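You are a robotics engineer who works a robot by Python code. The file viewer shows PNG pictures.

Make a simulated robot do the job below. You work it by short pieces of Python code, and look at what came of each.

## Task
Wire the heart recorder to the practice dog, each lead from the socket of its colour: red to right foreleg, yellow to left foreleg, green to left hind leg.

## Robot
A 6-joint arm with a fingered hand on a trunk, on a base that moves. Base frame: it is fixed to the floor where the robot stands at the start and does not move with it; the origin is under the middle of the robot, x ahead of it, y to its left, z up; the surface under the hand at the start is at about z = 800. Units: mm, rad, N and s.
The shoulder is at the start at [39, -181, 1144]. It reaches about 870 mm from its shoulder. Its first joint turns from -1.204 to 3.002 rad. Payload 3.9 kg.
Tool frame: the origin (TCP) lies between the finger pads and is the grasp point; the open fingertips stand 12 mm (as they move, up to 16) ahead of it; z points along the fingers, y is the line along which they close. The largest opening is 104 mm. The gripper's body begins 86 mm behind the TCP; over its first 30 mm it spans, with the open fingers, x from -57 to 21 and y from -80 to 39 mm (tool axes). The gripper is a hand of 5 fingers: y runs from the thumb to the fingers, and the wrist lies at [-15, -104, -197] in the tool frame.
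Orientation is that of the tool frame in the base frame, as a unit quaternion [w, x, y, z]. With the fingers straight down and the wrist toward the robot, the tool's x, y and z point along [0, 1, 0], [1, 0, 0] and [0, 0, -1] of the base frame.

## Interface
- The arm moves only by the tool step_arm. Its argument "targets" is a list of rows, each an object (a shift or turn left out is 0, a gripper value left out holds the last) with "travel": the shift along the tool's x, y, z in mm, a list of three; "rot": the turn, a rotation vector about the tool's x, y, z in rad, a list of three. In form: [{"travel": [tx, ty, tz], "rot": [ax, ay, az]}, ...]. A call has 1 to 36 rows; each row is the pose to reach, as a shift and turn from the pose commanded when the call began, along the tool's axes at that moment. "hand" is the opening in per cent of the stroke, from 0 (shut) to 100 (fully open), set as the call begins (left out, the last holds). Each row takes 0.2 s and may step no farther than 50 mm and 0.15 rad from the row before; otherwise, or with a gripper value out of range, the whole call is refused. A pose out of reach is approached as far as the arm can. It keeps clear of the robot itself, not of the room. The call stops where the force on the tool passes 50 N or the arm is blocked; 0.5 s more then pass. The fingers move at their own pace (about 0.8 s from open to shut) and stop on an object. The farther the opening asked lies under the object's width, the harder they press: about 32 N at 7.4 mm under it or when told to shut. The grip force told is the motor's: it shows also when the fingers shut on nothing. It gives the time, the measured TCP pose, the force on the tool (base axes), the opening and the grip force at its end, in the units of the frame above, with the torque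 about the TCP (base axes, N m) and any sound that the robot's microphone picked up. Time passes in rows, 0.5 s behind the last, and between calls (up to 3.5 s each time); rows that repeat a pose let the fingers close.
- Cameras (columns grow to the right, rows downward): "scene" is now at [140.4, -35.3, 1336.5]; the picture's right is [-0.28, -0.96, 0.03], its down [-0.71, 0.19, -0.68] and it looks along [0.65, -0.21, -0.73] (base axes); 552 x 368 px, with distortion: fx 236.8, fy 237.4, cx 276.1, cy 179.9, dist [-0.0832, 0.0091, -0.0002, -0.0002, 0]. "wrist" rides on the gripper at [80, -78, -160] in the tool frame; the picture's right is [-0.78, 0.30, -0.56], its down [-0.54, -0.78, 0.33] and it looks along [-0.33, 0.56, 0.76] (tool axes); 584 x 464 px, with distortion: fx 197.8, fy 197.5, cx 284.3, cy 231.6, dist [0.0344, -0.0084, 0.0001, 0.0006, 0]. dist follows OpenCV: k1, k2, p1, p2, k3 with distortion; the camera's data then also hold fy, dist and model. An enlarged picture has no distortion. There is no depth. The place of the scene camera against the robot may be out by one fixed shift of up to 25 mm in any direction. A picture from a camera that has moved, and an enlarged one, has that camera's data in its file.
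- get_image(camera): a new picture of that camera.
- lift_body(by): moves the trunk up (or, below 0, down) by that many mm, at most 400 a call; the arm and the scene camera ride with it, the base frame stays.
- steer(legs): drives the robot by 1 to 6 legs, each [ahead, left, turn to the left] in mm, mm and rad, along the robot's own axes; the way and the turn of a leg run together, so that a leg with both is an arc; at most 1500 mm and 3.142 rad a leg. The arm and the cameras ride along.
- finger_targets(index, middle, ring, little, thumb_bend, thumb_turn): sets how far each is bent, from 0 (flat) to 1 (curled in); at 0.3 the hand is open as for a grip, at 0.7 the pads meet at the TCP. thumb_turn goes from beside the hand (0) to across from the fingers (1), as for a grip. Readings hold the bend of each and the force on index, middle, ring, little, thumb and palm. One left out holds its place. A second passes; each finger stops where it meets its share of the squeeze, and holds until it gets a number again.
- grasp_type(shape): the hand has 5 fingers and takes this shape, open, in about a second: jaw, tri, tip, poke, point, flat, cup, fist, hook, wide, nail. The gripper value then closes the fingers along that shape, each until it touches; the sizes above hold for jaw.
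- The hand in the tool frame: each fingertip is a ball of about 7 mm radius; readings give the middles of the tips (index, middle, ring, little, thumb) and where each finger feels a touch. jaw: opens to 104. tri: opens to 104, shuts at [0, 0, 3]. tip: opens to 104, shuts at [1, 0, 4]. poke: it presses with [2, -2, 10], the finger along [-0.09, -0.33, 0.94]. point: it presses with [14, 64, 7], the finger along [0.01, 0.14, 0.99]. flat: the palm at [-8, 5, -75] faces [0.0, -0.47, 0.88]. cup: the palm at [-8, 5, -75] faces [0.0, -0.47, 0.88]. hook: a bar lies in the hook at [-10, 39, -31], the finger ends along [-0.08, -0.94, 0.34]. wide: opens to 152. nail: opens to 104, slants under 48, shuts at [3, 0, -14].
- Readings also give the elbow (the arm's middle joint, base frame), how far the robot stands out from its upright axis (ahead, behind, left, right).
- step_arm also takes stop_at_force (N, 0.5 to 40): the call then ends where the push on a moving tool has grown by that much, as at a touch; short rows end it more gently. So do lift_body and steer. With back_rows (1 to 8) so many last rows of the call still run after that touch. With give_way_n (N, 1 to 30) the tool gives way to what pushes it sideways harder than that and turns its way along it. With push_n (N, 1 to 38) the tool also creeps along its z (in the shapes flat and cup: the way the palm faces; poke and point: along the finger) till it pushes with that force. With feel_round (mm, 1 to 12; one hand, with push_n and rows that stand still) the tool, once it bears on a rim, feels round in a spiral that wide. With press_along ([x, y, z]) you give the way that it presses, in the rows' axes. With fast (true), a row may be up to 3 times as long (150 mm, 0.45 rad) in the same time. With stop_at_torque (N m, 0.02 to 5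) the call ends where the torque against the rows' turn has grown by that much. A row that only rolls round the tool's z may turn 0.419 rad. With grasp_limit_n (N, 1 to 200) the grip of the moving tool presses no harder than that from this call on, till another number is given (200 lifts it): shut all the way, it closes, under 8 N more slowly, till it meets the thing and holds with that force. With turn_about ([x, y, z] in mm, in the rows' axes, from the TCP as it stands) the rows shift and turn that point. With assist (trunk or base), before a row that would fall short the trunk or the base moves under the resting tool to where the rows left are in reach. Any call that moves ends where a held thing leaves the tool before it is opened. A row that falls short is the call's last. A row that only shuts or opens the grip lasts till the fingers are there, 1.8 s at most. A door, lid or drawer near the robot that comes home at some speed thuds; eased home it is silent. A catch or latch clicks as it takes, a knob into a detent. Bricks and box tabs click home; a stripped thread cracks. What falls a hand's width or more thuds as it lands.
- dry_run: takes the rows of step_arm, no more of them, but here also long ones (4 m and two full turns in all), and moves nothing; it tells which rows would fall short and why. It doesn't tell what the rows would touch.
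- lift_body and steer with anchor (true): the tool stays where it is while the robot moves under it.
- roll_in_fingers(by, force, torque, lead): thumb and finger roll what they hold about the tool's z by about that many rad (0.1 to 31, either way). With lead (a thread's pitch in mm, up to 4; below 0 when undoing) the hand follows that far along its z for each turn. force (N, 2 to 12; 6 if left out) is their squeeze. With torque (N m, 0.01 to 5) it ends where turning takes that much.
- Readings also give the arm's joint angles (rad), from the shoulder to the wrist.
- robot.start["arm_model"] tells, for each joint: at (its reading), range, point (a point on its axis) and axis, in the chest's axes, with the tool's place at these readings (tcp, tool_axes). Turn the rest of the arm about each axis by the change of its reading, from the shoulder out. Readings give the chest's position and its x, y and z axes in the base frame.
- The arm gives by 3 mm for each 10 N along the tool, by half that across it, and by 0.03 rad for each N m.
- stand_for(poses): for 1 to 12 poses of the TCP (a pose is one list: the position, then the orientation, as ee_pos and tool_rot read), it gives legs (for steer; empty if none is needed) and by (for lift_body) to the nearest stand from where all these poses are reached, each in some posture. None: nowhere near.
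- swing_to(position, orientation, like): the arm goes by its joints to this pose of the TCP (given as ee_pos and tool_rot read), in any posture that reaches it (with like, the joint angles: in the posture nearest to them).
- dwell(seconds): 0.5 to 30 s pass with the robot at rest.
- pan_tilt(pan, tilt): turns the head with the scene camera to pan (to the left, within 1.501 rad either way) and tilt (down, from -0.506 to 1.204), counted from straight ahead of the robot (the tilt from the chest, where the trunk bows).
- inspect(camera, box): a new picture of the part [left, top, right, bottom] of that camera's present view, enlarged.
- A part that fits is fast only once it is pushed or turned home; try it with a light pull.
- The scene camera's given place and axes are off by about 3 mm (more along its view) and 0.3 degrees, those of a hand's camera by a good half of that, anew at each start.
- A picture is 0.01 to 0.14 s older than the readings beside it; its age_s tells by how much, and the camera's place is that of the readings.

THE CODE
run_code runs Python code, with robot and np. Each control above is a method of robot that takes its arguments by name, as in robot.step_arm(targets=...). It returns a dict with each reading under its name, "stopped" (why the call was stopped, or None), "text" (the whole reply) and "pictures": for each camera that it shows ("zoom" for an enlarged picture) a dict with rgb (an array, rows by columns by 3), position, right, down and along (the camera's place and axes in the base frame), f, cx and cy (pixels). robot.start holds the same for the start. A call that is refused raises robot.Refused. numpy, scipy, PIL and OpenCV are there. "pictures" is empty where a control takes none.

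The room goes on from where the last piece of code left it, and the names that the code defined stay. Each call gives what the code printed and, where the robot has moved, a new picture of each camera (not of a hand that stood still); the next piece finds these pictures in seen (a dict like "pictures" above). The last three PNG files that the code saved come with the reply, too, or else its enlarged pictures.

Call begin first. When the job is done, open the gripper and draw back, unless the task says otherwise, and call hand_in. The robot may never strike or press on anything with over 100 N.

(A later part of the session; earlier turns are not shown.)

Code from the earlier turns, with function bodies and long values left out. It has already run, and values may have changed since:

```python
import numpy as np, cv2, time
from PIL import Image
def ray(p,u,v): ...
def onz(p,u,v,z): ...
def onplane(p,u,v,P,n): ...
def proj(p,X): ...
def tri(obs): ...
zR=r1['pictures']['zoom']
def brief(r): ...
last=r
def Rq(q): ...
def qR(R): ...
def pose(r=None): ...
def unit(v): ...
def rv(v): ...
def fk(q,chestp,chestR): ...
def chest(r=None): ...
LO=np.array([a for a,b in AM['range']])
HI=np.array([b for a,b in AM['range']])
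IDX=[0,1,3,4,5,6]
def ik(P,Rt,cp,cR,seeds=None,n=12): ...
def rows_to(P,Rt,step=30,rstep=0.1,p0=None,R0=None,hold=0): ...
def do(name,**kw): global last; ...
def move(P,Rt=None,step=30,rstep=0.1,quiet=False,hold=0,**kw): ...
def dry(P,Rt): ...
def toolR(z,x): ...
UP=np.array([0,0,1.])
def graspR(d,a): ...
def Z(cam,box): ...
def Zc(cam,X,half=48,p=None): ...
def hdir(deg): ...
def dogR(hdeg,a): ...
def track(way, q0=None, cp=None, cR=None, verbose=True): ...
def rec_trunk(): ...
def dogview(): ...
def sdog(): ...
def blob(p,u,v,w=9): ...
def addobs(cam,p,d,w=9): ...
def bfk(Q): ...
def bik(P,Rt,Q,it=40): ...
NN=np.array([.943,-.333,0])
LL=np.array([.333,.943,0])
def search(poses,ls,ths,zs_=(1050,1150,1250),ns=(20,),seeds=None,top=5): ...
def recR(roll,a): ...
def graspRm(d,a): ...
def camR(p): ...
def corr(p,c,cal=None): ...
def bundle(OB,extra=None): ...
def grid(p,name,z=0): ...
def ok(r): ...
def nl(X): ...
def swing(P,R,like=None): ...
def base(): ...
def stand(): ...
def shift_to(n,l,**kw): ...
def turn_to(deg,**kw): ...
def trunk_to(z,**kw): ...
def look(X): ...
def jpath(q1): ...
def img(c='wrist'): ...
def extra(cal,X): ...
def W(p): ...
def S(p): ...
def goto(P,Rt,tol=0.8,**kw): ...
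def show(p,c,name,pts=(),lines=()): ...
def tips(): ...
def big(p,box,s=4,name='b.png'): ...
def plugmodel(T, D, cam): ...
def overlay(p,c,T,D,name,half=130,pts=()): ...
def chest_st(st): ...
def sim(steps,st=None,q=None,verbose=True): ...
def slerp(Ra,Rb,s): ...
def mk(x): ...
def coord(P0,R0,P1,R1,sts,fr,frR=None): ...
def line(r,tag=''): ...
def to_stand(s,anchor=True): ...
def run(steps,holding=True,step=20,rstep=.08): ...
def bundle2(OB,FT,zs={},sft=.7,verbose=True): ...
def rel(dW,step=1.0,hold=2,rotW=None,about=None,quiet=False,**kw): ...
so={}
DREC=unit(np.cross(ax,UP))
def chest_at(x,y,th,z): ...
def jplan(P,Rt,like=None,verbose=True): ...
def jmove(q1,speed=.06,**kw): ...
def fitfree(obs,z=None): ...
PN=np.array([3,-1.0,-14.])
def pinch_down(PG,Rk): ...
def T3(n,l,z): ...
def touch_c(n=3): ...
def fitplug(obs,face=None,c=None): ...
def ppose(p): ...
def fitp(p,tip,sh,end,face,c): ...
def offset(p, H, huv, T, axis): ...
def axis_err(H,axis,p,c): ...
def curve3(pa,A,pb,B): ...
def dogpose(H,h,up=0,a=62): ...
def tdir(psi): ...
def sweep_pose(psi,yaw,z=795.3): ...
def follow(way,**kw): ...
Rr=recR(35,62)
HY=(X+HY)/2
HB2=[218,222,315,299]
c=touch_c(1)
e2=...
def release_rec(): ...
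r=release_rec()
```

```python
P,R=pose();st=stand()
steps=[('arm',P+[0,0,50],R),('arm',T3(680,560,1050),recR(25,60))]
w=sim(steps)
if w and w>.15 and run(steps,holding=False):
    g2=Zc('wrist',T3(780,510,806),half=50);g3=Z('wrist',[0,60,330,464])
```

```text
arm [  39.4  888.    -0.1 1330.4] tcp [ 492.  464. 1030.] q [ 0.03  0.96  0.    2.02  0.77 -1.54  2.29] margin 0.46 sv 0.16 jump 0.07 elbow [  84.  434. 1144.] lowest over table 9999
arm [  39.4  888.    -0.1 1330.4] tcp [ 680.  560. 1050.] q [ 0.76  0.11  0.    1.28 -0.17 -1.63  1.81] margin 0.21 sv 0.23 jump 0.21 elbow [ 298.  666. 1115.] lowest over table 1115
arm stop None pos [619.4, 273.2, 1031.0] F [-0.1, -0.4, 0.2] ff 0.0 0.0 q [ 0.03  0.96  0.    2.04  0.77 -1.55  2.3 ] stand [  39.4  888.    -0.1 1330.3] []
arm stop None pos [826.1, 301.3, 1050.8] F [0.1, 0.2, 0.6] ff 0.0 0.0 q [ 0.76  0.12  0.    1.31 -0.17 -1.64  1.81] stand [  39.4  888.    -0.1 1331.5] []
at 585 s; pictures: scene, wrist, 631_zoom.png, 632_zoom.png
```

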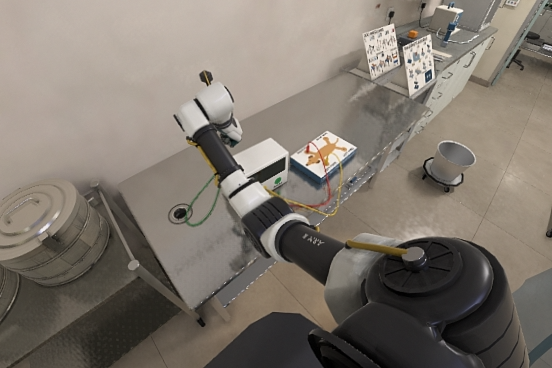

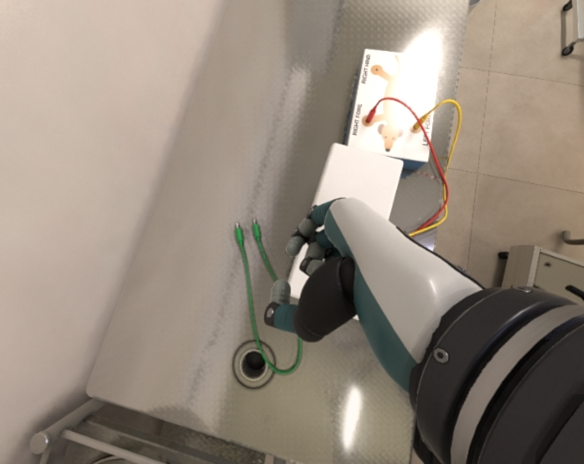

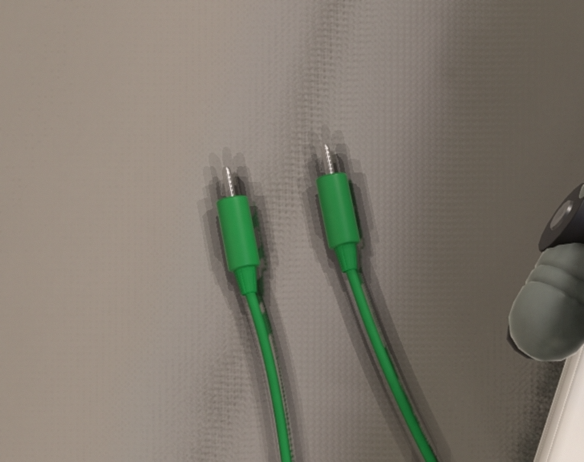

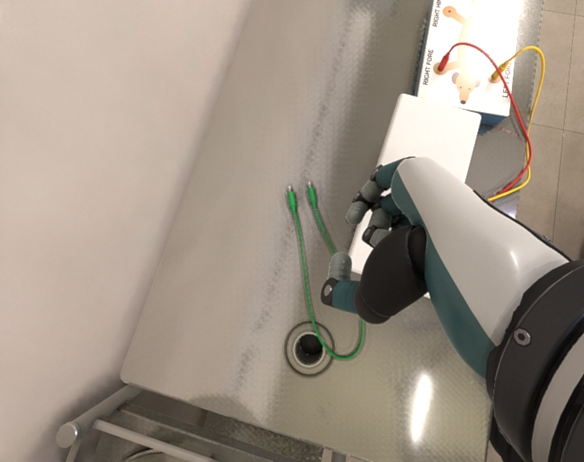

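```python
TF,DF=fitfree([(W(g2),0,227,166,.5),(W(g2),14,232,198,.4),(W(g2),42,245,268,.4),(W(g2),52,251,292,.5)],806.5)
TN,DN=fitfree([(W(g2),0,326,145,.5),(W(g2),14,331,175,.4),(W(g2),42,346,245,.4),(W(g2),52,352,270,.5)],806.5)
print(nl(TF),nl(TN))
Wf=seen['wrist']
print('case top corners',[nl(onz(W(Wf),u,v,962)) for u,v in [(333,143),(403,159)]],'wall',nl(onz(W(Wf),87,393,800)),nl(onz(W(Wf),200,70,800)))
print([nl(onz(S(zR),u,v,955)) for u,v in [(98,137),(186,66),(422,90),(360,168)]])
RB0=np.array([*(so['G']+(so['G']-so['Y'])*.75)[:2],800.]);axl=np.cross(UP,DREC)
BOX=(RB0,125.,250.,163.)
def dbox(X):
    u=np.stack([(X-RB0)@DREC,(X-RB0)@axl,X[...,2]-800],-1);q=np.maximum(np.maximum(-u,u-np.array(BOX[1:])),0);return np.linalg.norm(q,axis=-1)
print(nl(RB0),nl(RB0+125*DREC+250*axl))
HAND=np.array([[3,35,-26,10],[3,-35,-26,10],[5,52,-55,12],[8,-45,-65,18],[-45,25,-45,12],[-18,10,-90,42],[-15,-50,-125,48],[80,-78,-160,28],[45,-85,-165,15]])
def clearance(Q,cps,cRs):
    p,R,ps,_=bfk(Q);Wp=np.einsum('nij,nkj->nki',cRs,ps)+cps[:,None];pw=np.einsum('nij,nj->ni',cRs,p)+cps;Rw=cRs@R
    pts=[];rad=[]
    for a,b,r_ in [(1,2,58),(2,3,58),(3,4,46),(4,5,52)]:
        for s in np.linspace(0,1,5): pts.append(Wp[:,a]*(1-s)+Wp[:,b]*s);rad.append(r_)
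    for h in HAND: pts.append(pw+Rw@h[:3]);rad.append(h[3])
    pts=np.stack(pts,1);rad=np.array(rad)
    return (dbox(pts)-rad).min(1),(1015-pts@NN-rad).min(1),np.where(pts[:,:20]@NN>330,pts[:,:20,2]-rad[:20],9999).min(1)
def search2(poses,ls,ths,zs_,ns=(30,),seeds=None,top=5,minclr=12):
    st=[(n,l,th,z) for n in ns for l in ls for th in ths for z in zs_]
    C=[chest_st(s) for s in st];cps=np.array([c[0] for c in C]);cRs=np.array([c[1] for c in C]);res=[]
    for s in seeds or [[.5,.9,0,1.8,1,-1.2,k] for k in (-2.5,0,2.5)]+[[-.6,1.9,0,1.1,1.8,-1.7,-2.6],[1,.9,0,.5,-.3,-1.8,2.8]]:
        Q=np.tile(np.array(s,float),(len(st),1));sc=np.full(len(st),9.);Qs=[];cl=np.full((3,len(st)),9999.)
        for P,Rt in poses:
            Q,e,sv,ps=bik(np.einsum('nji,nj->ni',cRs,np.array(P,float)-cps),cRs.transpose(0,2,1)@Rt,Q)
            m=np.minimum(Q-LO,HI-Q)[:,IDX].min(1);cl=np.minimum(cl,np.array(clearance(Q,cps,cRs)))
            sc=np.minimum(sc,np.where(e<.003,np.minimum(m,sv*2.5),-1));Qs.append(Q.copy())
        sc=np.where((cl[0]>minclr)&(cl[1]>30)&(cl[2]>860),sc,-1)
        for i in np.argsort(-sc)[:top]: res.append((sc[i],st[i],[q[i] for q in Qs],cl[:,i]))
    res.sort(key=lambda r:-r[0]);o=[]
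    for r in res:
        if r[0]>-.5 and not any(r[1]==u[1] and np.abs(r[2][0]-u[2][0]).max()<.1 for u in o): o.append(r)
    for r in o[:top]: print('  %.2f'%r[0],r[1],*[q.round(2) for q in r[2]],'clear box/wall/low',r[3].round())
    return o[:top]
LS=range(-200,1101,50);THS=range(-40,121,10);ZS=(950,1050,1150,1250,1330)
for nm,T_,D_ in [('far',TF,DF),('near',TN,DN)]:
    G_=T_-31*D_
    for a in (65,):
        Rk=graspR(D_*[1,1,0],a);print(nm,'+x',a);search2([(G_-Rk@PN,Rk),(G_+[0,0,80],Rk)],LS,THS,ZS,top=3)
    for a in (65,75,90):
        Rk=graspR(-D_*[1,1,0],a);print(nm,'reversed',a);search2([(G_-Rk@PN,Rk),(G_+[0,0,80],Rk)],LS,THS,ZS,top=2,minclr=-30)
```

```text
tip [929.838 188.996 805.754] dir [ 0.13  -0.991 -0.025] psi -63.1 res [-0.7 -0.9  0.5  0.7  0.5 -0.4 -0.6  0.5 -0.4  0.3]
tip [890.306 184.318 805.544] dir [ 0.133 -0.991 -0.033] psi -62.9 res [-0.9 -1.7  0.9  1.5  0.2 -0.1 -0.4 -0.1 -0.5  0.4]
[814. 488. 806.] [778. 470. 806.]
case top corners [array([652., 357., 962.]), array([548., 362., 962.])] wall [1011.  893.  800.] [1022.  116.  800.]
[array([570., 605., 955.]), array([678., 598., 955.]), array([661., 358., 955.]), array([550., 366., 955.])]
[544. 361. 800.] [687. 601. 800.]
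far +x 65
  0.05 (30, 850, 40, 950) [-0.6   2.21  0.    0.8   2.06 -1.69  2.95] [-0.52  2.26  0.    0.64  2.02 -1.85  2.8 ] clear box/wall/low [ 36. 113. 873.]
  0.01 (30, 750, 80, 1050) [-0.85  1.51  0.    0.36  1.98 -1.66  2.85] [-0.96  1.59  0.    0.1   2.07 -1.82  2.64] clear box/wall/low [ 40. 113. 873.]
  0.00 (30, 800, 70, 1050) [-0.18  1.47  0.    0.48  1.31 -1.79  2.9 ] [ 0.71  1.45  0.    0.29  0.39 -1.97  2.63] clear box/wall/low [ 23. 114. 873.]
far reversed 65
  0.59 (30, 300, 60, 1150) [ 0.54  0.8   0.    1.18  0.9  -0.98  0.41] [ 0.59  0.92  0.    1.35  0.94 -1.15  0.54] clear box/wall/low [-29. 140. 873.]
  0.53 (30, 200, 70, 1150) [ 0.58  0.83  0.    1.06  0.84 -0.92  0.5 ] [ 0.6   0.95  0.    1.24  0.88 -1.1   0.62] clear box/wall/low [-22. 140. 873.]
far reversed 75
  0.50 (30, 400, 60, 1250) [ 0.34  0.79  0.    1.01  0.88 -0.79  0.22] [ 0.23  0.97  0.    1.31  0.93 -0.93  0.45] clear box/wall/low [-18. 145. 884.]
  0.47 (30, 350, 60, 1250) [ 0.5   0.68  0.    0.89  0.74 -0.81  0.2 ] [ 0.43  0.81  0.    1.21  0.76 -1.02  0.4 ] clear box/wall/low [-19. 145. 884.]
far reversed 90
  0.64 (30, 400, 60, 1250) [ 0.36  0.7   0.    1.06  0.47 -0.88  0.34] [ 0.31  0.85  0.    1.34  0.55 -1.1   0.45] clear box/wall/low [-21. 154. 894.]
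  0.64 (30, 500, 50, 1250) [ 0.4   0.67  0.    1.06  0.55 -0.89  0.12] [ 0.37  0.8   0.    1.34  0.61 -1.11  0.26] clear box/wall/low [-18. 154. 894.]
near +x 65
near reversed 65
  0.63 (30, 150, 70, 1150) [ 0.55  0.76  0.    1.19  0.71 -0.96  0.63] [ 0.59  0.88  0.    1.36  0.76 -1.15  0.73] clear box/wall/low [-28. 175. 873.]
  0.49 (30, 250, 70, 1250) [ 0.24  0.81  0.    1.08  0.93 -0.68  0.48] [ 0.1   1.03  0.    1.37  0.97 -0.77  0.75] clear box/wall/low [-29. 175. 873.]
near reversed 75
  0.66 (30, 400, 50, 1250) [ 0.43  0.6   0.    1.11  0.69 -0.9   0.19] [ 0.4   0.72  0.    1.38  0.72 -1.11  0.36] clear box/wall/low [-28. 181. 884.]
  0.64 (30, 300, 60, 1250) [ 0.42  0.62  0.    1.07  0.6  -0.86  0.37] [ 0.38  0.75  0.    1.35  0.65 -1.07  0.52] clear box/wall/low [-28. 181. 884.]
near reversed 90
at 585 s; pictures: none, as the robot has not moved
```

```python
BOX=(RB0,112.,245.,163.)
GN=TN-27*DN;GN[2]=806.5
LS=range(-300,601,50);THS=range(40,121,10)
for yaw in (127,135,143):
    for a in (68,78):
        Rk=graspR(tdir(yaw),a);print('yaw',yaw,'a',a);search2([(GN-Rk@PN,Rk),(GN+[0,0,80],Rk),(GN-Rk@PN-16*Rk[:,1],Rk)],LS,THS,(1050,1150,1250,1330),ns=(25,),seeds=[[.5,.8,0,1.2,.8,-1,.4]],top=2,minclr=20)
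```

```text
yaw 127 a 68
yaw 127 a 78
yaw 135 a 68
yaw 135 a 78
yaw 143 a 68
yaw 143 a 78
at 585 s; pictures: none, as the robot has not moved
```

```python
def detail(q,st):
    cp,cR=chest_st(st);p,R,ps,_=bfk(np.array([q],float));Wp=ps[0]@cR.T+cp
    print('   joints at',[nl(x).tolist() for x in Wp[2:]],'dist',dbox(Wp[2:]).round())
for yaw in (135,150,165):
    for a in (55,68,80):
        Rk=graspR(tdir(yaw),a);print('yaw',yaw,'a',a)
        for mc in (15,0,-15):
            o=search2([(GN-Rk@PN,Rk),(GN+[0,0,80],Rk)],LS,THS,(1050,1150,1250,1330),ns=(25,),seeds=[[.5,.8,0,1.2,.8,-1,.4],[.5,1,0,1.2,1.5,-1,-.4]],top=1,minclr=mc)
            if o: detail(o[0][2][0],o[0][1]);break
```

```text
yaw 135 a 55
yaw 135 a 68
  0.45 (25, 200, 70, 1150) [ 0.5   0.93  0.    1.13  1.14 -1.    0.14] [ 0.51  1.07  0.    1.29  1.19 -1.12  0.29] clear box/wall/low [  7. 164. 877.]
   joints at [[494.0, 180.0, 976.0], [575.0, 241.0, 966.0], [753.0, 361.0, 970.0], [765.0, 396.0, 929.0]] dist [188. 118.  97. 106.]
yaw 135 a 80
yaw 150 a 55
yaw 150 a 68
  0.34 (25, 200, 70, 1050) [ 0.66  1.14  0.    1.21  1.46 -1.23 -0.05] [ 0.87  1.18  0.    1.23  1.41 -1.43  0.03] clear box/wall/low [ 23. 158. 874.]
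   joints at [[533.0, 179.0, 932.0], [614.0, 238.0, 942.0], [788.0, 362.0, 970.0], [790.0, 399.0, 929.0]] dist [183. 117. 131. 131.]
yaw 150 a 80
  0.48 (25, 200, 70, 1150) [ 0.61  0.88  0.    1.07  1.05 -1.12 -0.2 ] [ 0.66  0.98  0.    1.23  1.08 -1.28 -0.06] clear box/wall/low [-12. 172. 889.]
   joints at [[493.0, 206.0, 977.0], [575.0, 266.0, 970.0], [757.0, 380.0, 984.0], [767.0, 412.0, 941.0]] dist [163.  92. 101. 106.]
yaw 165 a 55
yaw 165 a 68
  0.15 (25, 300, 70, 1050) [ 0.41  1.39  0.    1.06  1.99 -1.29 -0.53] [ 0.61  1.46  0.    1.09  1.92 -1.46 -0.4 ] clear box/wall/low [ 19. 139. 877.]
   joints at [[541.0, 229.0, 992.0], [633.0, 272.0, 992.0], [822.0, 372.0, 970.0], [814.0, 409.0, 929.0]] dist [135.  87. 164. 154.]
yaw 165 a 80
  0.38 (25, 200, 70, 1050) [ 0.78  1.07  0.    1.18  1.32 -1.37 -0.36] [ 1.01  1.08  0.    1.2   1.25 -1.59 -0.29] clear box/wall/low [  7. 172. 866.]
   joints at [[531.0, 205.0, 924.0], [612.0, 264.0, 939.0], [787.0, 382.0, 984.0], [788.0, 416.0, 941.0]] dist [156.  91. 130. 127.]
at 585 s; pictures: none, as the robot has not moved
```

```python
LS=range(100,901,50);THS=range(0,101,10)
for roll in (6,10,14):
    for yaw,a in ((117,80),(125,80),(117,90),(125,70)):
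        Rk=rv(tdir(yaw)*np.radians(roll))@graspR(tdir(yaw),a);print('roll',roll,'yaw',yaw,'a',a)
        for mc in (45,35,25,15,5):
            o=search2([(GN-Rk@PN,Rk),(GN+[0,0,80],Rk)],LS,THS,(1200,1250,1300,1340),ns=(25,),seeds=[[.5,.8,0,1.2,.8,-1,.4],[.5,1,0,1.2,1.5,-1,-.4]],top=1,minclr=mc)
            if o and o[0][0]>.25: detail(o[0][2][0],o[0][1]);break
```

```text
roll 6 yaw 117 a 80
roll 6 yaw 125 a 80
roll 6 yaw 117 a 90
roll 6 yaw 125 a 70
  0.35 (25, 200, 80, 1250) [ 0.29  0.93  0.    0.86  1.12 -0.79  0.26] [ 0.05  1.18  0.    1.19  1.24 -0.82  0.55] clear box/wall/low [  6. 165. 886.]
   joints at [[483.0, 219.0, 1068.0], [563.0, 271.0, 1032.0], [741.0, 380.0, 982.0], [756.0, 409.0, 938.0]] dist [187. 112.  86.  96.]
roll 10 yaw 117 a 80
  0.45 (25, 350, 70, 1300) [ 0.19  0.84  0.    0.95  0.86 -0.84  0.35] [-0.02  1.08  0.    1.29  0.99 -0.93  0.62] clear box/wall/low [  6. 170. 899.]
   joints at [[456.0, 280.0, 1090.0], [537.0, 325.0, 1048.0], [725.0, 418.0, 999.0], [744.0, 436.0, 951.0]] dist [174.  92.  74.  82.]
roll 10 yaw 125 a 80
roll 10 yaw 117 a 90
roll 10 yaw 125 a 70
  0.29 (25, 400, 70, 1300) [ 0.14  0.96  0.    0.8   1.44 -0.81 -0.11] [-0.28  1.3   0.    1.19  1.7  -0.68  0.2 ] clear box/wall/low [ 20. 161. 890.]
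   joints at [[475.0, 306.0, 1118.0], [562.0, 332.0, 1074.0], [752.0, 387.0, 988.0], [764.0, 414.0, 942.0]] dist [179. 114.  96. 103.]
roll 14 yaw 117 a 80
  0.32 (25, 400, 70, 1300) [ 0.08  0.93  0.    0.96  1.03 -0.86  0.3 ] [-0.23  1.25  0.    1.3   1.25 -0.83  0.59] clear box/wall/low [ 16. 165. 902.]
   joints at [[466.0, 300.0, 1107.0], [549.0, 340.0, 1064.0], [737.0, 424.0, 1004.0], [753.0, 441.0, 954.0]] dist [175. 103.  86.  90.]
roll 14 yaw 125 a 80
  0.42 (25, 300, 70, 1250) [ 0.42  0.83  0.    0.9   0.85 -1.07  0.18] [ 0.34  0.99  0.    1.18  0.95 -1.23  0.36] clear box/wall/low [  6. 163. 902.]
   joints at [[471.0, 278.0, 1056.0], [555.0, 327.0, 1027.0], [747.0, 421.0, 1004.0], [761.0, 439.0, 954.0]] dist [145.  72.  95.  98.]
roll 14 yaw 117 a 90
roll 14 yaw 125 a 70
  0.22 (25, 450, 70, 1300) [ 0.11  1.01  0.    0.7   1.55 -0.89 -0.22] [-0.42  1.4   0.    1.11  2.   -0.69  0.01] clear box/wall/low [ 31. 156. 893.]
  0.22 (25, 450, 70, 1300) [ 0.11  1.01  0.    0.7   1.55 -0.89 -0.22] [-0.42  1.4   0.    1.11  2.   -0.69  0.01] clear box/wall/low [ 31. 156. 893.]
  0.36 (25, 450, 60, 1250) [ 0.33  0.93  0.    0.9   1.24 -1.07 -0.05] [ 0.17  1.15  0.    1.19  1.39 -1.11  0.18] clear box/wall/low [  7. 156. 893.]
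   joints at [[466.0, 317.0, 1070.0], [558.0, 344.0, 1040.0], [762.0, 395.0, 993.0], [772.0, 420.0, 945.0]] dist [140.  78. 107. 111.]
at 585 s; pictures: none, as the robot has not moved
```

```python
def spheres(Q,cps,cRs):
    p,R,ps,axs=bfk(Q);Wp=np.einsum('nij,nkj->nki',cRs,ps)+cps[:,None];Ax=np.einsum('nij,nkj->nki',cRs,axs);pw=np.einsum('nij,nj->ni',cRs,p)+cps;Rw=cRs@R
    Wr=Wp[:,3]+Ax[:,3]*np.einsum('ni,ni->n',Wp[:,4]-Wp[:,3],Ax[:,3])[:,None];u=Wp[:,4]-Wr;u/=np.linalg.norm(u,axis=1)[:,None]
    pts=[];rad=[]
    for A,B,r_,n in [(Wp[:,1],Wp[:,2],50,4),(Wp[:,2],Wp[:,3],42,3),(Wp[:,3]+(Wr-Wp[:,3])*.2,Wr-(Wr-Wp[:,3])*.2,28,8),(Wr-5*u,Wp[:,4]+15*u,45,3),(Wp[:,4],Wp[:,5],42,2)]:
        for s in np.linspace(0,1,n): pts.append(A*(1-s)+B*s);rad.append(r_)
    for h in HAND: pts.append(pw+Rw@h[:3]);rad.append(h[3])
    return np.stack(pts,1),np.array(rad)
def clearance(Q,cps,cRs):
    pts,rad=spheres(Q,cps,cRs)
    return (dbox(pts)-rad).min(1),(1015-pts@NN-rad).min(1),np.where(pts[:,:20]@NN>330,pts[:,:20,2]-rad[:20],9999).min(1)
cp,cR=chest();pts,rad=spheres(np.array([last['joint angles']]),cp[None],cR[None])
zz=Z('scene',[150,50,400,300]);q=S(zz);im=zz['rgb'].copy()
for X,r_ in zip(pts[0],rad):
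    u,v=proj(q,X);cv2.circle(im,(int(u),int(v)),int(r_*q['f']/((X-q['position'])@q['along'])),(0,255,255),1,cv2.LINE_AA)
Image.fromarray(cv2.resize(im,None,fx=2,fy=2)).save('b0.png')
```

```text
at 585 s; pictures: b0.png
```

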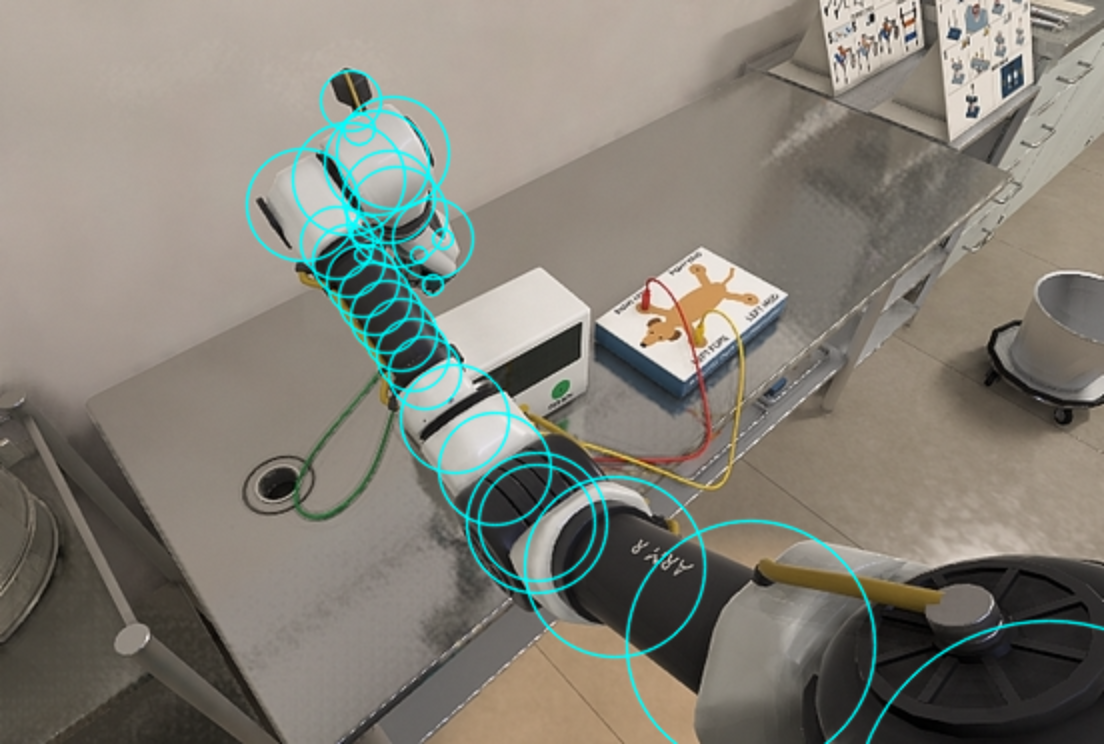

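```python
def best_clear(poses,ls,ths,zs_,seeds,minm=.25,ns=(25,)):
    st=[(n,l,th,z) for n in ns for l in ls for th in ths for z in zs_]
    C=[chest_st(s) for s in st];cps=np.array([c[0] for c in C]);cRs=np.array([c[1] for c in C]);best=None
    for s in seeds:
        Q=np.tile(np.array(s,float),(len(st),1));sc=np.full(len(st),9.);Qs=[];cl=np.full((3,len(st)),9999.)
        for P,Rt in poses:
            Q,e,sv,ps=bik(np.einsum('nji,nj->ni',cRs,np.array(P,float)-cps),cRs.transpose(0,2,1)@Rt,Q)
            m=np.minimum(Q-LO,HI-Q)[:,IDX].min(1);cl=np.minimum(cl,np.array(clearance(Q,cps,cRs)))
            sc=np.minimum(sc,np.where(e<.003,np.minimum(m,sv*2.5),-1));Qs.append(Q.copy())
        v=np.where((sc>minm)&(cl[1]>30)&(cl[2]>875),cl[0],-999);i=v.argmax()
        if v[i]>-999 and (best is None or v[i]>best[0]): best=(v[i],sc[i],st[i],Qs[0][i],cl[:,i])
    return best
LS=range(-100,901,50);THS=range(20,111,10);GF=TF-27*DF;GF[2]=806.5
for nm,G_,sl in (('near',GN,-14),('far',GF,14)):
  for roll in (0,8):
    for yaw,a in ((117,65),(117,90),(130,65),(130,78),(140,65),(140,78)):
        Rk=rv(tdir(yaw)*np.radians(roll))@graspR(tdir(yaw),a)
        b=best_clear([(G_-Rk@PN+sl*tdir(yaw-90),Rk),(G_-Rk@PN,Rk),(G_+[0,0,60],Rk)],LS,THS,(1100,1150,1200,1250,1300),[[.5,.8,0,1.2,.8,-1,.4]])
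        if b: print(nm,'roll',roll,'yaw',yaw,'a',a,'clear %.0f margin %.2f'%b[:2],b[2],b[3].round(2),b[4].round())
```

```text
near roll 0 yaw 117 a 65 clear -9 margin 0.28 (25, 650, 40, 1150) [ 0.14  1.2   0.    1.24  1.74 -0.89 -0.14] [ -9. 174. 883.]
near roll 0 yaw 117 a 90 clear -28 margin 0.30 (25, 300, 40, 1150) [ 0.85  0.15  0.    1.11  0.02 -1.22  0.16] [-28. 188. 877.]
near roll 0 yaw 130 a 65 clear 2 margin 0.38 (25, 300, 70, 1250) [ 0.1   0.98  0.    1.06  1.47 -0.69 -0.01] [  2. 165. 883.]
near roll 0 yaw 130 a 78 clear -24 margin 0.50 (25, 400, 60, 1250) [ 0.09  0.92  0.    1.24  1.1  -0.77  0.07] [-24. 175. 897.]
near roll 0 yaw 140 a 65 clear 12 margin 0.29 (25, 150, 80, 1150) [ 0.24  1.16  0.    1.08  1.56 -0.83  0.05] [ 12. 159. 883.]
near roll 0 yaw 140 a 78 clear -18 margin 0.46 (25, 400, 60, 1250) [ 0.19  0.92  0.    1.11  1.29 -0.86 -0.28] [-18. 172. 897.]
near roll 8 yaw 117 a 65 clear 13 margin 0.28 (25, 600, 50, 1250) [ 0.16  1.03  0.    0.92  1.59 -0.94 -0.21] [ 13. 164. 892.]
near roll 8 yaw 117 a 90 clear -28 margin 0.35 (25, 50, 80, 1100) [ 0.99  0.7   0.    0.86  0.24 -1.35  0.48] [-28. 178. 897.]
near roll 8 yaw 130 a 65 clear 21 margin 0.25 (25, 450, 60, 1200) [ 0.02  1.18  0.    1.16  1.71 -0.89 -0.07] [ 21. 157. 892.]
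near roll 8 yaw 130 a 78 clear -6 margin 0.49 (25, 400, 60, 1250) [ 0.24  0.87  0.    1.13  1.05 -0.98  0.03] [ -6. 167. 905.]
near roll 8 yaw 140 a 65 clear 27 margin 0.30 (25, 450, 60, 1200) [ 0.25  1.09  0.    0.97  1.65 -1.13 -0.34] [ 27. 152. 892.]
near roll 8 yaw 140 a 78 clear -2 margin 0.31 (25, 150, 70, 1150) [ 0.84  0.72  0.    0.89  0.75 -1.24 -0.02] [ -2. 165. 905.]
far roll 0 yaw 117 a 65 clear 11 margin 0.28 (25, 350, 70, 1250) [ 0.32  0.93  0.    0.78  1.33 -0.68  0.04] [ 11. 126. 883.]
far roll 0 yaw 117 a 90 clear -0 margin 0.37 (25, 600, 40, 1250) [ 0.69  0.6   0.    0.72  0.64 -0.86 -0.28] [ -0. 140. 904.]
far roll 0 yaw 130 a 65 clear 22 margin 0.26 (25, 350, 70, 1200) [ 0.39  1.04  0.    0.78  1.54 -0.89 -0.23] [ 22. 119. 883.]
far roll 0 yaw 130 a 78 clear 19 margin 0.28 (25, 500, 60, 1250) [ 0.36  0.95  0.    0.77  1.35 -0.86 -0.42] [ 19. 129. 897.]
far roll 0 yaw 140 a 65 clear -10 margin 0.28 (25, 250, 70, 1100) [ 0.82  0.99  0.    0.82  1.29 -1.19 -0.18] [-10. 116. 883.]
far roll 0 yaw 140 a 78 clear 22 margin 0.27 (25, 350, 70, 1200) [ 0.37  1.02  0.    0.89  1.34 -0.92 -0.29] [ 22. 127. 897.]
far roll 8 yaw 117 a 65 clear 9 margin 0.33 (25, 450, 60, 1200) [ 0.45  0.97  0.    0.87  1.28 -1.    0.06] [  9. 118. 892.]
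far roll 8 yaw 117 a 90 clear 18 margin 0.30 (25, 650, 50, 1250) [ 0.46  0.88  0.    0.75  0.92 -0.94 -0.25] [ 18. 130. 912.]
far roll 8 yaw 130 a 65 clear -6 margin 0.28 (25, 450, 60, 1150) [ 0.59  1.04  0.    0.84  1.38 -1.21 -0.18] [ -6. 113. 892.]
far roll 8 yaw 130 a 78 clear 20 margin 0.26 (25, 500, 60, 1200) [ 0.39  1.03  0.    0.9   1.26 -1.06 -0.22] [ 20. 121. 905.]
far roll 8 yaw 140 a 65 clear -32 margin 0.26 (25, 400, 60, 1100) [ 0.89  0.98  0.    0.8   1.24 -1.42 -0.27] [-32. 111. 892.]
far roll 8 yaw 140 a 78 clear -9 margin 0.31 (25, 450, 60, 1150) [ 0.57  1.01  0.    0.95  1.21 -1.24 -0.3 ] [ -9. 121. 905.]
at 585 s; pictures: none, as the robot has not moved
```

```python
pw=robot.get_image(camera='wrist')['pictures']['wrist'];ps=robot.get_image(camera='scene')['pictures']['scene']
Image.fromarray(cv2.resize(pw['rgb'],None,fx=2,fy=2,interpolation=cv2.INTER_CUBIC)).save('w.png')
Image.fromarray(cv2.resize(ps['rgb'],None,fx=2,fy=2,interpolation=cv2.INTER_CUBIC)).save('s.png')
print(pw['position'],ps['position'])
```

```text
[ 813.2  300.  1242.3] [ 369.1  739.3 1520.4]
at 585 s; pictures: w.png, s.png
```

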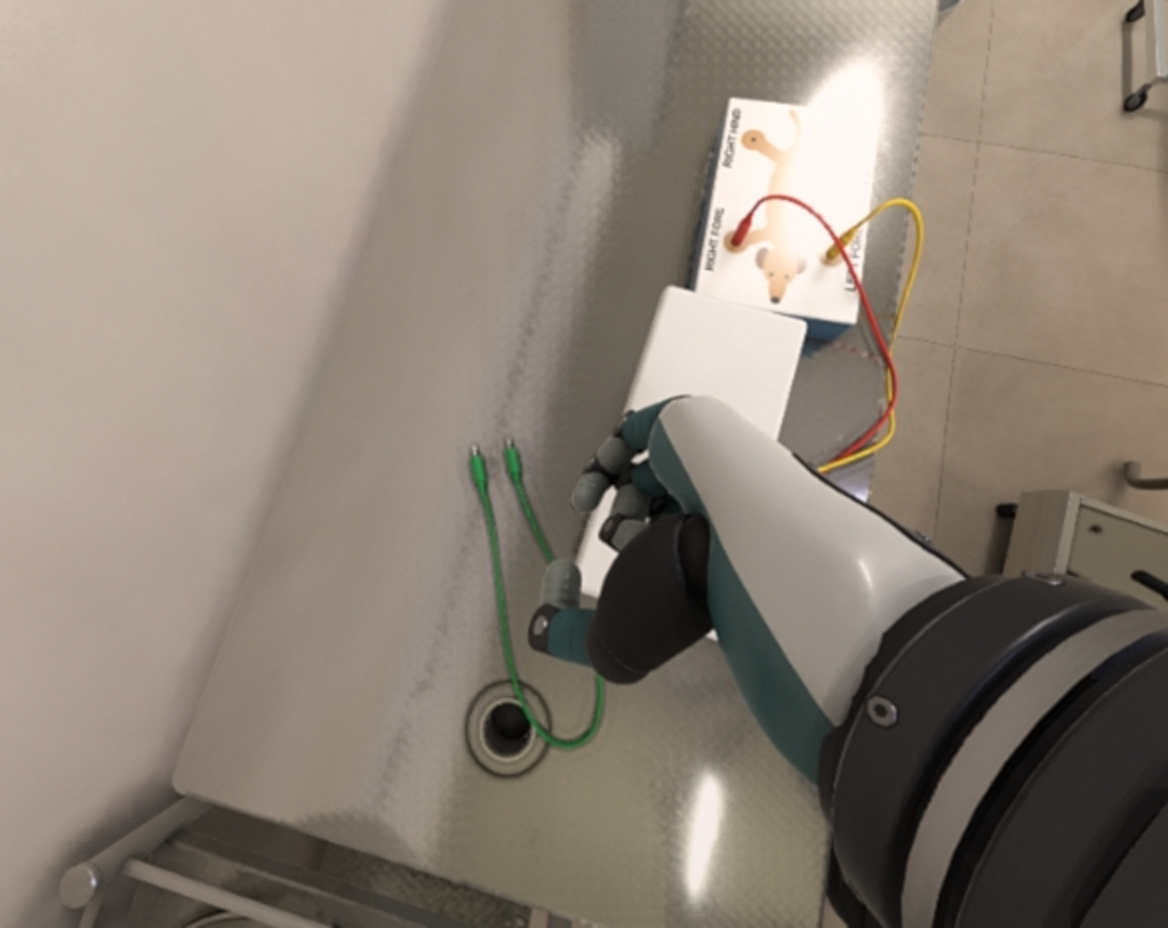

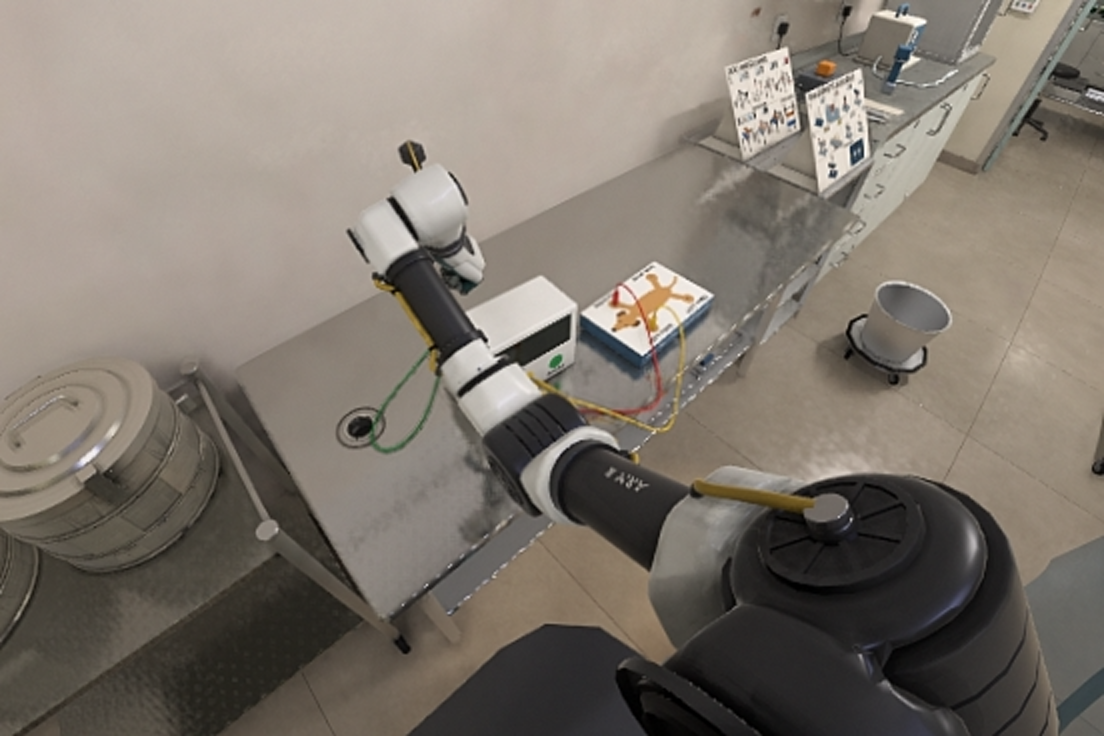

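```python
r=do('dwell',seconds=.5);print(r['text'])
print(nl(TN),DN,nl(GN),nl(TF),DF)
def Rrev(roll,yaw,a): return rv(tdir(yaw)*np.radians(roll))@graspR(tdir(yaw),a)
for roll in (8,-8):
    R_=Rrev(roll,135,65);print(roll,R_[:,1])
```

```text
t: 585.5
ee_pos: [826.0, 301.2, 1050.5]
tool_rot: [-0.157, 0.911, -0.247, 0.291]
force: [0.3, -0.2, -0.3]
mean force: [0.25, -0.01, -0.17]
wrist_torque: [0.01, 0.0, 0.01]
opening: 24.9
grasp_force: 0.1
shape: nail
bend: [0.71, 0.93, 0.95, 0.96, 0.5, 1.0]
finger forces: [0.1, 0.1, 0.0, 0.0, 0.0, 0.0]
fingertips: [[2.6, 20.3, -13.4], [-7.7, -3.9, -48.2], [-24.9, -6.5, -56.4], [-35.8, -7.4, -60.9], [2.0, -19.6, -15.2]]
joint angles: [0.759, 0.119, 0.0, 1.304, -0.168, -1.641, 1.806]
elbow: [501.8, 531.1, 1114.2]
trunk travel left (down, up): [-434.0, 23.0]
robot x, y, heading: [332.8, 824.2, -0.342]
stands out: [648.0, 320.0, 293.0, 399.0]
chest position: [303.3, 830.1, 1331.5]
chest axes: [[0.9428, -0.3335, -0.0036], [0.3335, 0.9428, 0.0024], [0.0026, -0.0035, 1.0]]
head pan, tilt: [-0.74, 0.85]
[778. 470. 806.] [ 0.133 -0.991 -0.033] [766. 494. 806.] [814. 488. 806.] [ 0.13  -0.991 -0.025]
8 [ 0.893  0.427 -0.139]
-8 [0.893 0.427 0.139]
at 585 s; pictures: scene, wrist
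```

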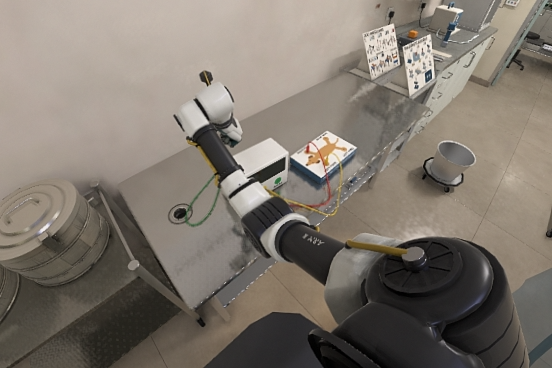

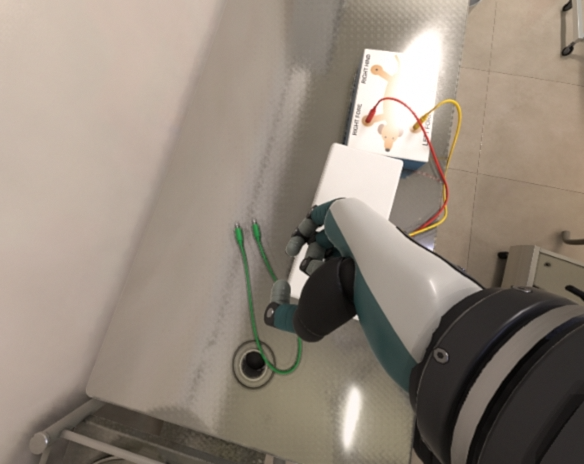

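```python
seeds=[[.25,1.09,0,.97,1.65,-1.13,-.34],[.02,1.18,0,1.16,1.71,-.89,-.07]]
GN=TN-28*DN;GN[2]=806.5
for roll in (0,4,8):
  for yaw in (125,132,140):
    for a in (65,75):
        R_=Rrev(roll,yaw,a);PG=GN-R_@PN
        b=best_clear([(PG,R_),(PG+[0,0,40],R_)],range(150,700,50),range(40,90,5),(1150,1200,1250,1300),seeds,minm=.3)
        print(roll,yaw,a,None if b is None else (round(b[0]),round(b[1],2),b[2],b[3].round(2),b[4].round()))
```

```text
0 125 65 (7, np.float64(0.44), (25, 400, 60, 1250), array([ 0.21,  0.91,  0.  ,  1.04,  1.39, -0.78, -0.07]), array([  7., 169., 883.]))
0 125 75 (-11, np.float64(0.37), (25, 350, 45, 1250), array([ 0.78,  0.4 ,  0.  ,  0.71,  0.66, -0.9 , -0.18]), array([-11., 176., 894.]))
0 132 65 (13, np.float64(0.37), (25, 350, 70, 1250), array([ 0.05,  1.05,  0.  ,  0.97,  1.7 , -0.72, -0.22]), array([ 13., 165., 883.]))
0 132 75 (-8, np.float64(0.44), (25, 300, 60, 1250), array([ 0.55,  0.66,  0.  ,  0.88,  0.9 , -0.9 , -0.13]), array([ -8., 173., 894.]))
0 140 65 (20, np.float64(0.34), (25, 450, 60, 1200), array([ 0.21,  1.1 ,  0.  ,  0.97,  1.78, -1.  , -0.46]), array([ 20., 161., 883.]))
0 140 75 (-4, np.float64(0.45), (25, 350, 60, 1150), array([ 0.32,  1.03,  0.  ,  1.32,  1.28, -1.01, -0.02]), array([ -4., 170., 894.]))
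4 125 65 (17, np.float64(0.4), (25, 450, 60, 1250), array([ 0.14,  1.  ,  0.  ,  1.  ,  1.53, -0.83, -0.13]), array([ 17., 166., 888.]))
4 125 75 (-1, np.float64(0.38), (25, 500, 40, 1250), array([ 0.7 ,  0.56,  0.  ,  0.78,  0.86, -1.06, -0.32]), array([ -1., 172., 899.]))
4 132 65 (22, np.float64(0.3), (25, 250, 80, 1250), array([ 0.11,  1.05,  0.  ,  0.85,  1.62, -0.74, -0.08]), array([ 22., 162., 888.]))
4 132 75 (1, np.float64(0.34), (25, 450, 70, 1300), array([-0.13,  1.07,  0.  ,  0.91,  1.72, -0.65, -0.35]), array([  1., 169., 899.]))
4 140 65 (28, np.float64(0.33), (25, 450, 60, 1200), array([ 0.28,  1.07,  0.  ,  0.93,  1.66, -1.09, -0.41]), array([ 28., 159., 888.]))
4 140 75 (4, np.float64(0.38), (25, 400, 60, 1250), array([ 0.41,  0.85,  0.  ,  0.9 ,  1.23, -1.02, -0.37]), array([  4., 167., 899.]))
8 125 65 (27, np.float64(0.37), (25, 450, 60, 1250), array([ 0.23,  0.97,  0.  ,  0.94,  1.46, -0.93, -0.11]), array([ 27., 162., 892.]))
8 125 75 (8, np.float64(0.46), (25, 500, 55, 1250), array([ 0.23,  0.93,  0.  ,  1.05,  1.21, -0.96, -0.07]), array([  8., 168., 903.]))
8 132 65 (31, np.float64(0.31), (25, 400, 70, 1250), array([ 0.04,  1.1 ,  0.  ,  0.89,  1.75, -0.87, -0.24]), array([ 31., 159., 892.]))
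8 132 75 (10, np.float64(0.35), (25, 550, 55, 1250), array([ 0.22,  1.  ,  0.  ,  0.92,  1.43, -1.01, -0.37]), array([ 10., 166., 903.]))
8 140 65 (35, np.float64(0.3), (25, 350, 70, 1200), array([ 0.2 ,  1.12,  0.  ,  0.94,  1.66, -1.03, -0.23]), array([ 35., 156., 892.]))
8 140 75 (12, np.float64(0.36), (25, 350, 70, 1250), array([ 0.24,  0.99,  0.  ,  0.92,  1.35, -0.96, -0.23]), array([ 12., 164., 903.]))
at 585 s; pictures: none, as the robot has not moved
```

```python
Rk=Rrev(4,135,65);PG=GN-Rk@PN
stG=np.array([25,450,60,1220.])
cp,cR=chest_st(stG)
for up in (0,40,100,150):
    Q,e,sv,ps=bik((cR.T@(PG+UP*up-cp))[None],(cR.T@Rk)[None],np.array([seeds[0]],float),it=60)
    print(up,Q[0].round(2),e,sv,np.round(clearance(Q,cp[None],cR[None])).ravel())
qh=Q[0].copy()
jpath(qh)
q0=np.array(last['joint angles']);cp,cR=chest()
Qs=np.array([q0+(qh-q0)*s for s in np.linspace(0,1,15)])
print(np.round(clearance(Qs,np.tile(cp,(15,1)),np.tile(cR,(15,1,1)))))
```

```text
0 [ 0.24  1.04  0.    0.94  1.63 -1.   -0.33] [0.] [0.142] [ 24. 161. 888.]
40 [ 0.13  1.16  0.    1.09  1.72 -0.97 -0.22] [0.] [0.147] [ 45. 161. 928.]
100 [-0.03  1.36  0.    1.22  1.92 -0.9  -0.14] [0.] [0.102] [ 67. 161. 988.]
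150 [-0.35  1.69  0.    1.22  2.44 -0.75 -0.3 ] [0.] [0.009] [  71.  161. 1038.]
tcp [ 677.  562. 1053.] elbow [ 296.  668. 1114.] wrist [ 568.  595. 1245.]
tcp [622. 492. 958.] elbow [ 240.  584. 1091.] wrist [ 527.  481. 1160.]
tcp [549. 424. 912.] elbow [ 177.  509. 1099.] wrist [ 462.  378. 1113.]
tcp [481. 362. 913.] elbow [ 119.  447. 1139.] wrist [ 394.  294. 1107.]
tcp [435. 313. 950.] elbow [  81.  403. 1204.] wrist [ 341.  235. 1137.]
tcp [ 424.  283. 1010.] elbow [  71.  380. 1282.] wrist [ 316.  204. 1189.]
tcp [ 448.  275. 1072.] elbow [  91.  379. 1360.] wrist [ 326.  205. 1246.]
[[  82.   38.    1.  -12.  -25.  -10.   10.   43.   72.   95.  113.  129.  144.  158.  170.]
 [ 321.  330.  348.  372.  402.  435.  466.  488.  506.  520.  529.  533.  530.  522.  508.]
 [1082. 1070. 1055. 1049. 1029. 1017. 1012. 1016. 1026. 1042. 1062. 1086. 1112. 1139. 1164.]]
at 585 s; pictures: none, as the robot has not moved
```

```python
P0,R0=pose()
s0=stand();s1=np.array([25,450,0,1348.])
P1=P0+NN*(25-s0[0])+LL*(450-s0[1])+UP*(1348-s0[3])
Ph=PG+UP*190
steps=[('ride',list(s1))]+coord(P1,R0,Ph,Rk,[None,[25,450,15,1348],[25,450,30,1348],[25,450,45,1348],[25,450,60,1348]],[.2,.4,.6,.8,1.],[.3,.55,.75,.9,1.])
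print(sim(steps))
```

```text
ride [  25.  450.    0. 1348.] tcp [ 663.  122. 1071.] q [ 0.76  0.12  0.    1.3  -0.17 -1.64  1.81] margin 0.27 sv 0.41 jump 0.00 elbow [ 282.  227. 1132.] lowest over table 9999
arm [  25.  450.    0. 1348.] tcp [ 684.  196. 1050.] q [ 0.71  0.11  0.    1.32  0.13 -1.41  1.15] margin 0.26 sv 0.42 jump 0.08 elbow [ 272.  228. 1121.] lowest over table 9999
anchor [  25.  450.   15. 1348.] tcp [ 684.  196. 1050.] q [ 0.43  0.53  0.    1.61  0.39 -1.43  1.44] margin 0.34 sv 0.38 jump 0.10 elbow [ 267.  150. 1105.] lowest over table 9999
arm [  25.  450.   15. 1348.] tcp [ 704.  272. 1033.] q [ 0.58  0.44  0.    1.41  0.61 -1.33  0.75] margin 0.59 sv 0.37 jump 0.10 elbow [ 300.  188. 1115.] lowest over table 1112
anchor [  25.  450.   30. 1348.] tcp [ 704.  272. 1033.] q [ 0.07  1.02  0.    1.66  0.95 -0.99  1.16] margin 0.68 sv 0.22 jump 0.15 elbow [ 302.   73. 1180.] lowest over table 1115
arm [  25.  450.   30. 1348.] tcp [ 724.  347. 1016.] q [ 0.47  0.72  0.    1.36  1.01 -1.23  0.39] margin 0.78 sv 0.25 jump 0.14 elbow [ 353.  177. 1141.] lowest over table 1141
anchor FAIL 5 / 5 [-0.702  1.823  0.     1.415  2.683 -0.285 -0.031]
None
at 585 s; pictures: none, as the robot has not moved
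```

```python
steps=[('ride',list(s1))]+coord(P1,R0,Ph,Rk,[None,[25,450,15,1348],[25,450,30,1348],[25,450,42,1348],[25,450,52,1348]],[.25,.55,.85,1.,1.],[.3,.6,.85,1.,1.])[:-1]
print(sim(steps))
print(nl(Ph))
```

```text
ride [  25.  450.    0. 1348.] tcp [ 663.  122. 1071.] q [ 0.76  0.12  0.    1.3  -0.17 -1.64  1.81] margin 0.27 sv 0.41 jump 0.00 elbow [ 282.  227. 1132.] lowest over table 9999
arm [  25.  450.    0. 1348.] tcp [ 689.  215. 1046.] q [ 0.72  0.07  0.    1.3   0.09 -1.39  1.16] margin 0.22 sv 0.42 jump 0.08 elbow [ 274.  243. 1121.] lowest over table 9999
anchor [  25.  450.   15. 1348.] tcp [ 689.  215. 1046.] q [ 0.46  0.47  0.    1.59  0.33 -1.44  1.43] margin 0.29 sv 0.40 jump 0.09 elbow [ 273.  171. 1099.] lowest over table 9999
arm [  25.  450.   15. 1348.] tcp [ 719.  328. 1021.] q [ 0.67  0.31  0.    1.27  0.55 -1.3   0.6 ] margin 0.46 sv 0.35 jump 0.10 elbow [ 319.  235. 1121.] lowest over table 1104
anchor [  25.  450.   30. 1348.] tcp [ 719.  328. 1021.] q [ 0.29  0.77  0.    1.55  0.83 -1.14  0.92] margin 0.53 sv 0.31 jump 0.11 elbow [ 324.  145. 1132.] lowest over table 1114
arm [  25.  450.   30. 1348.] tcp [748. 441. 995.] q [ 0.79  0.45  0.    0.95  0.84 -1.27  0.  ] margin 0.60 sv 0.21 jump 0.14 elbow [ 399.  286. 1162.] lowest over table 1126
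anchor [  25.  450.   42. 1348.] tcp [748. 441. 995.] q [ 0.44  0.8   0.    1.24  1.12 -1.16  0.21] margin 0.68 sv 0.23 jump 0.10 elbow [ 407.  228. 1155.] lowest over table 1150
arm [  25.  450.   42. 1348.] tcp [763. 497. 983.] q [ 0.94  0.59  0.    0.59  0.97 -1.3  -0.44] margin 0.56 sv 0.08 jump 0.25 elbow [ 456.  344. 1212.] lowest over table 1157
anchor [  25.  450.   52. 1348.] tcp [763. 497. 983.] q [ 0.55  0.87  0.    0.96  1.28 -1.24 -0.24] margin 0.70 sv 0.13 jump 0.16 elbow [ 458.  296. 1184.] lowest over table 1184
0.19673654082564762
[763. 497. 983.]
at 585 s; pictures: none, as the robot has not moved
```

```python
steps=[('ride',list(s1))]+coord(P1,R0,Ph,Rk,[None,[25,450,15,1348],[25,450,30,1348],[25,450,43,1348],[25,450,53,1348]],[.25,.55,.82,.92,1.],[.3,.6,.85,.95,1.])
w=sim(steps);print(w)
if w and w>.2:
    print(run(steps,holding=False,step=25))
    look(T3(720,450,900))
```

```text
ride [  25.  450.    0. 1348.] tcp [ 663.  122. 1071.] q [ 0.76  0.12  0.    1.3  -0.17 -1.64  1.81] margin 0.27 sv 0.41 jump 0.00 elbow [ 282.  227. 1132.] lowest over table 9999
arm [  25.  450.    0. 1348.] tcp [ 689.  215. 1046.] q [ 0.72  0.07  0.    1.3   0.09 -1.39  1.16] margin 0.22 sv 0.42 jump 0.08 elbow [ 274.  243. 1121.] lowest over table 9999
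anchor [  25.  450.   15. 1348.] tcp [ 689.  215. 1046.] q [ 0.46  0.47  0.    1.59  0.33 -1.44  1.43] margin 0.29 sv 0.40 jump 0.09 elbow [ 273.  171. 1099.] lowest over table 9999
arm [  25.  450.   15. 1348.] tcp [ 719.  328. 1021.] q [ 0.67  0.31  0.    1.27  0.55 -1.3   0.6 ] margin 0.46 sv 0.35 jump 0.10 elbow [ 319.  235. 1121.] lowest over table 1104
anchor [  25.  450.   30. 1348.] tcp [ 719.  328. 1021.] q [ 0.29  0.77  0.    1.55  0.83 -1.14  0.92] margin 0.53 sv 0.31 jump 0.11 elbow [ 324.  145. 1132.] lowest over table 1114
arm [  25.  450.   30. 1348.] tcp [745. 430. 998.] q [ 0.76  0.48  0.    0.99  0.87 -1.29  0.01] margin 0.63 sv 0.22 jump 0.13 elbow [ 396.  276. 1159.] lowest over table 1127
anchor [  25.  450.   43. 1348.] tcp [745. 430. 998.] q [ 0.37  0.87  0.    1.28  1.19 -1.12  0.24] margin 0.72 sv 0.24 jump 0.12 elbow [ 406.  208. 1162.] lowest over table 1149
arm [  25.  450.   43. 1348.] tcp [755. 467. 989.] q [ 0.66  0.71  0.    0.98  1.11 -1.28 -0.16] margin 0.72 sv 0.19 jump 0.13 elbow [ 434.  284. 1171.] lowest over table 1161
anchor [  25.  450.   53. 1348.] tcp [755. 467. 989.] q [ 0.25  1.05  0.    1.18  1.48 -1.06 -0.02] margin 0.77 sv 0.18 jump 0.16 elbow [ 448.  230. 1198.] lowest over table 1171
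arm [  25.  450.   53. 1348.] tcp [763. 497. 983.] q [ 0.5   0.9   0.    0.98  1.32 -1.22 -0.23] margin 0.78 sv 0.16 jump 0.13 elbow [ 460.  290. 1186.] lowest over table 1186
0.22000079145666518
ride stop None pos [669.8, -106.5, 1067.0] F [-1.4, -0.1, -0.1] ff 0.0 0.1 q [ 0.76  0.12  0.    1.3  -0.17 -1.64  1.8 ] stand [  25.8  452.5    0.  1346.6] []
arm stop None pos [721.6, -26.9, 1045.8] F [0.2, -0.6, -0.2] ff 0.0 0.0 q [ 0.71  0.07  0.    1.33  0.08 -1.41  1.17] stand [  25.8  452.5    0.  1346.6] []
anchor stop None pos [721.5, -25.4, 1045.1] F [0.8, 0.1, 0.1] ff 0.1 0.0 q [ 0.46  0.48  0.    1.62  0.34 -1.46  1.43] stand [  26.4  450.1   14.8 1345.1] []
arm stop None pos [787.0, 68.3, 1021.9] F [0.2, -0.3, 0.1] ff 0.0 0.1 q [ 0.66  0.31  0.    1.3   0.54 -1.32  0.61] stand [  26.4  450.1   14.8 1345.2] []
anchor stop None pos [786.4, 69.0, 1020.7] F [0.2, 0.1, -0.5] ff 0.0 0.0 q [ 0.28  0.8   0.    1.58  0.84 -1.15  0.95] stand [  23.5  450.4   30.2 1346.1] []
arm stop None pos [845.8, 158.4, 998.0] F [0.3, -0.6, -0.1] ff 0.0 0.1 q [ 0.74  0.49  0.    1.06  0.87 -1.31  0.04] stand [  23.5  450.4   30.2 1346.1] []
anchor stop None pos [846.0, 158.0, 998.7] F [-0.4, 0.0, 0.3] ff 0.0 0.0 q [ 0.35  0.89  0.    1.32  1.19 -1.13  0.27] stand [  28.1  450.6   43.1 1346.8] []
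arm stop None pos [868.6, 189.2, 990.2] F [0.2, 0.1, 0.2] ff 0.0 0.1 q [ 0.63  0.73  0.    1.04  1.1  -1.29 -0.12] stand [  28.1  450.6   43.1 1345.9] []
anchor stop None pos [868.1, 190.6, 991.3] F [-0.2, 0.8, -0.8] ff 0.0 0.0 q [ 0.22  1.08  0.    1.23  1.48 -1.05  0.02] stand [  24.4  453.    52.9 1346.3] []
arm stop None pos [883.8, 214.7, 981.4] F [0.9, -1.1, -0.1] ff 0.0 0.0 q [ 0.47  0.92  0.    1.04  1.33 -1.22 -0.19] stand [  24.4  453.    52.9 1346.3] []
True
at 611 s; pictures: scene, wrist
```

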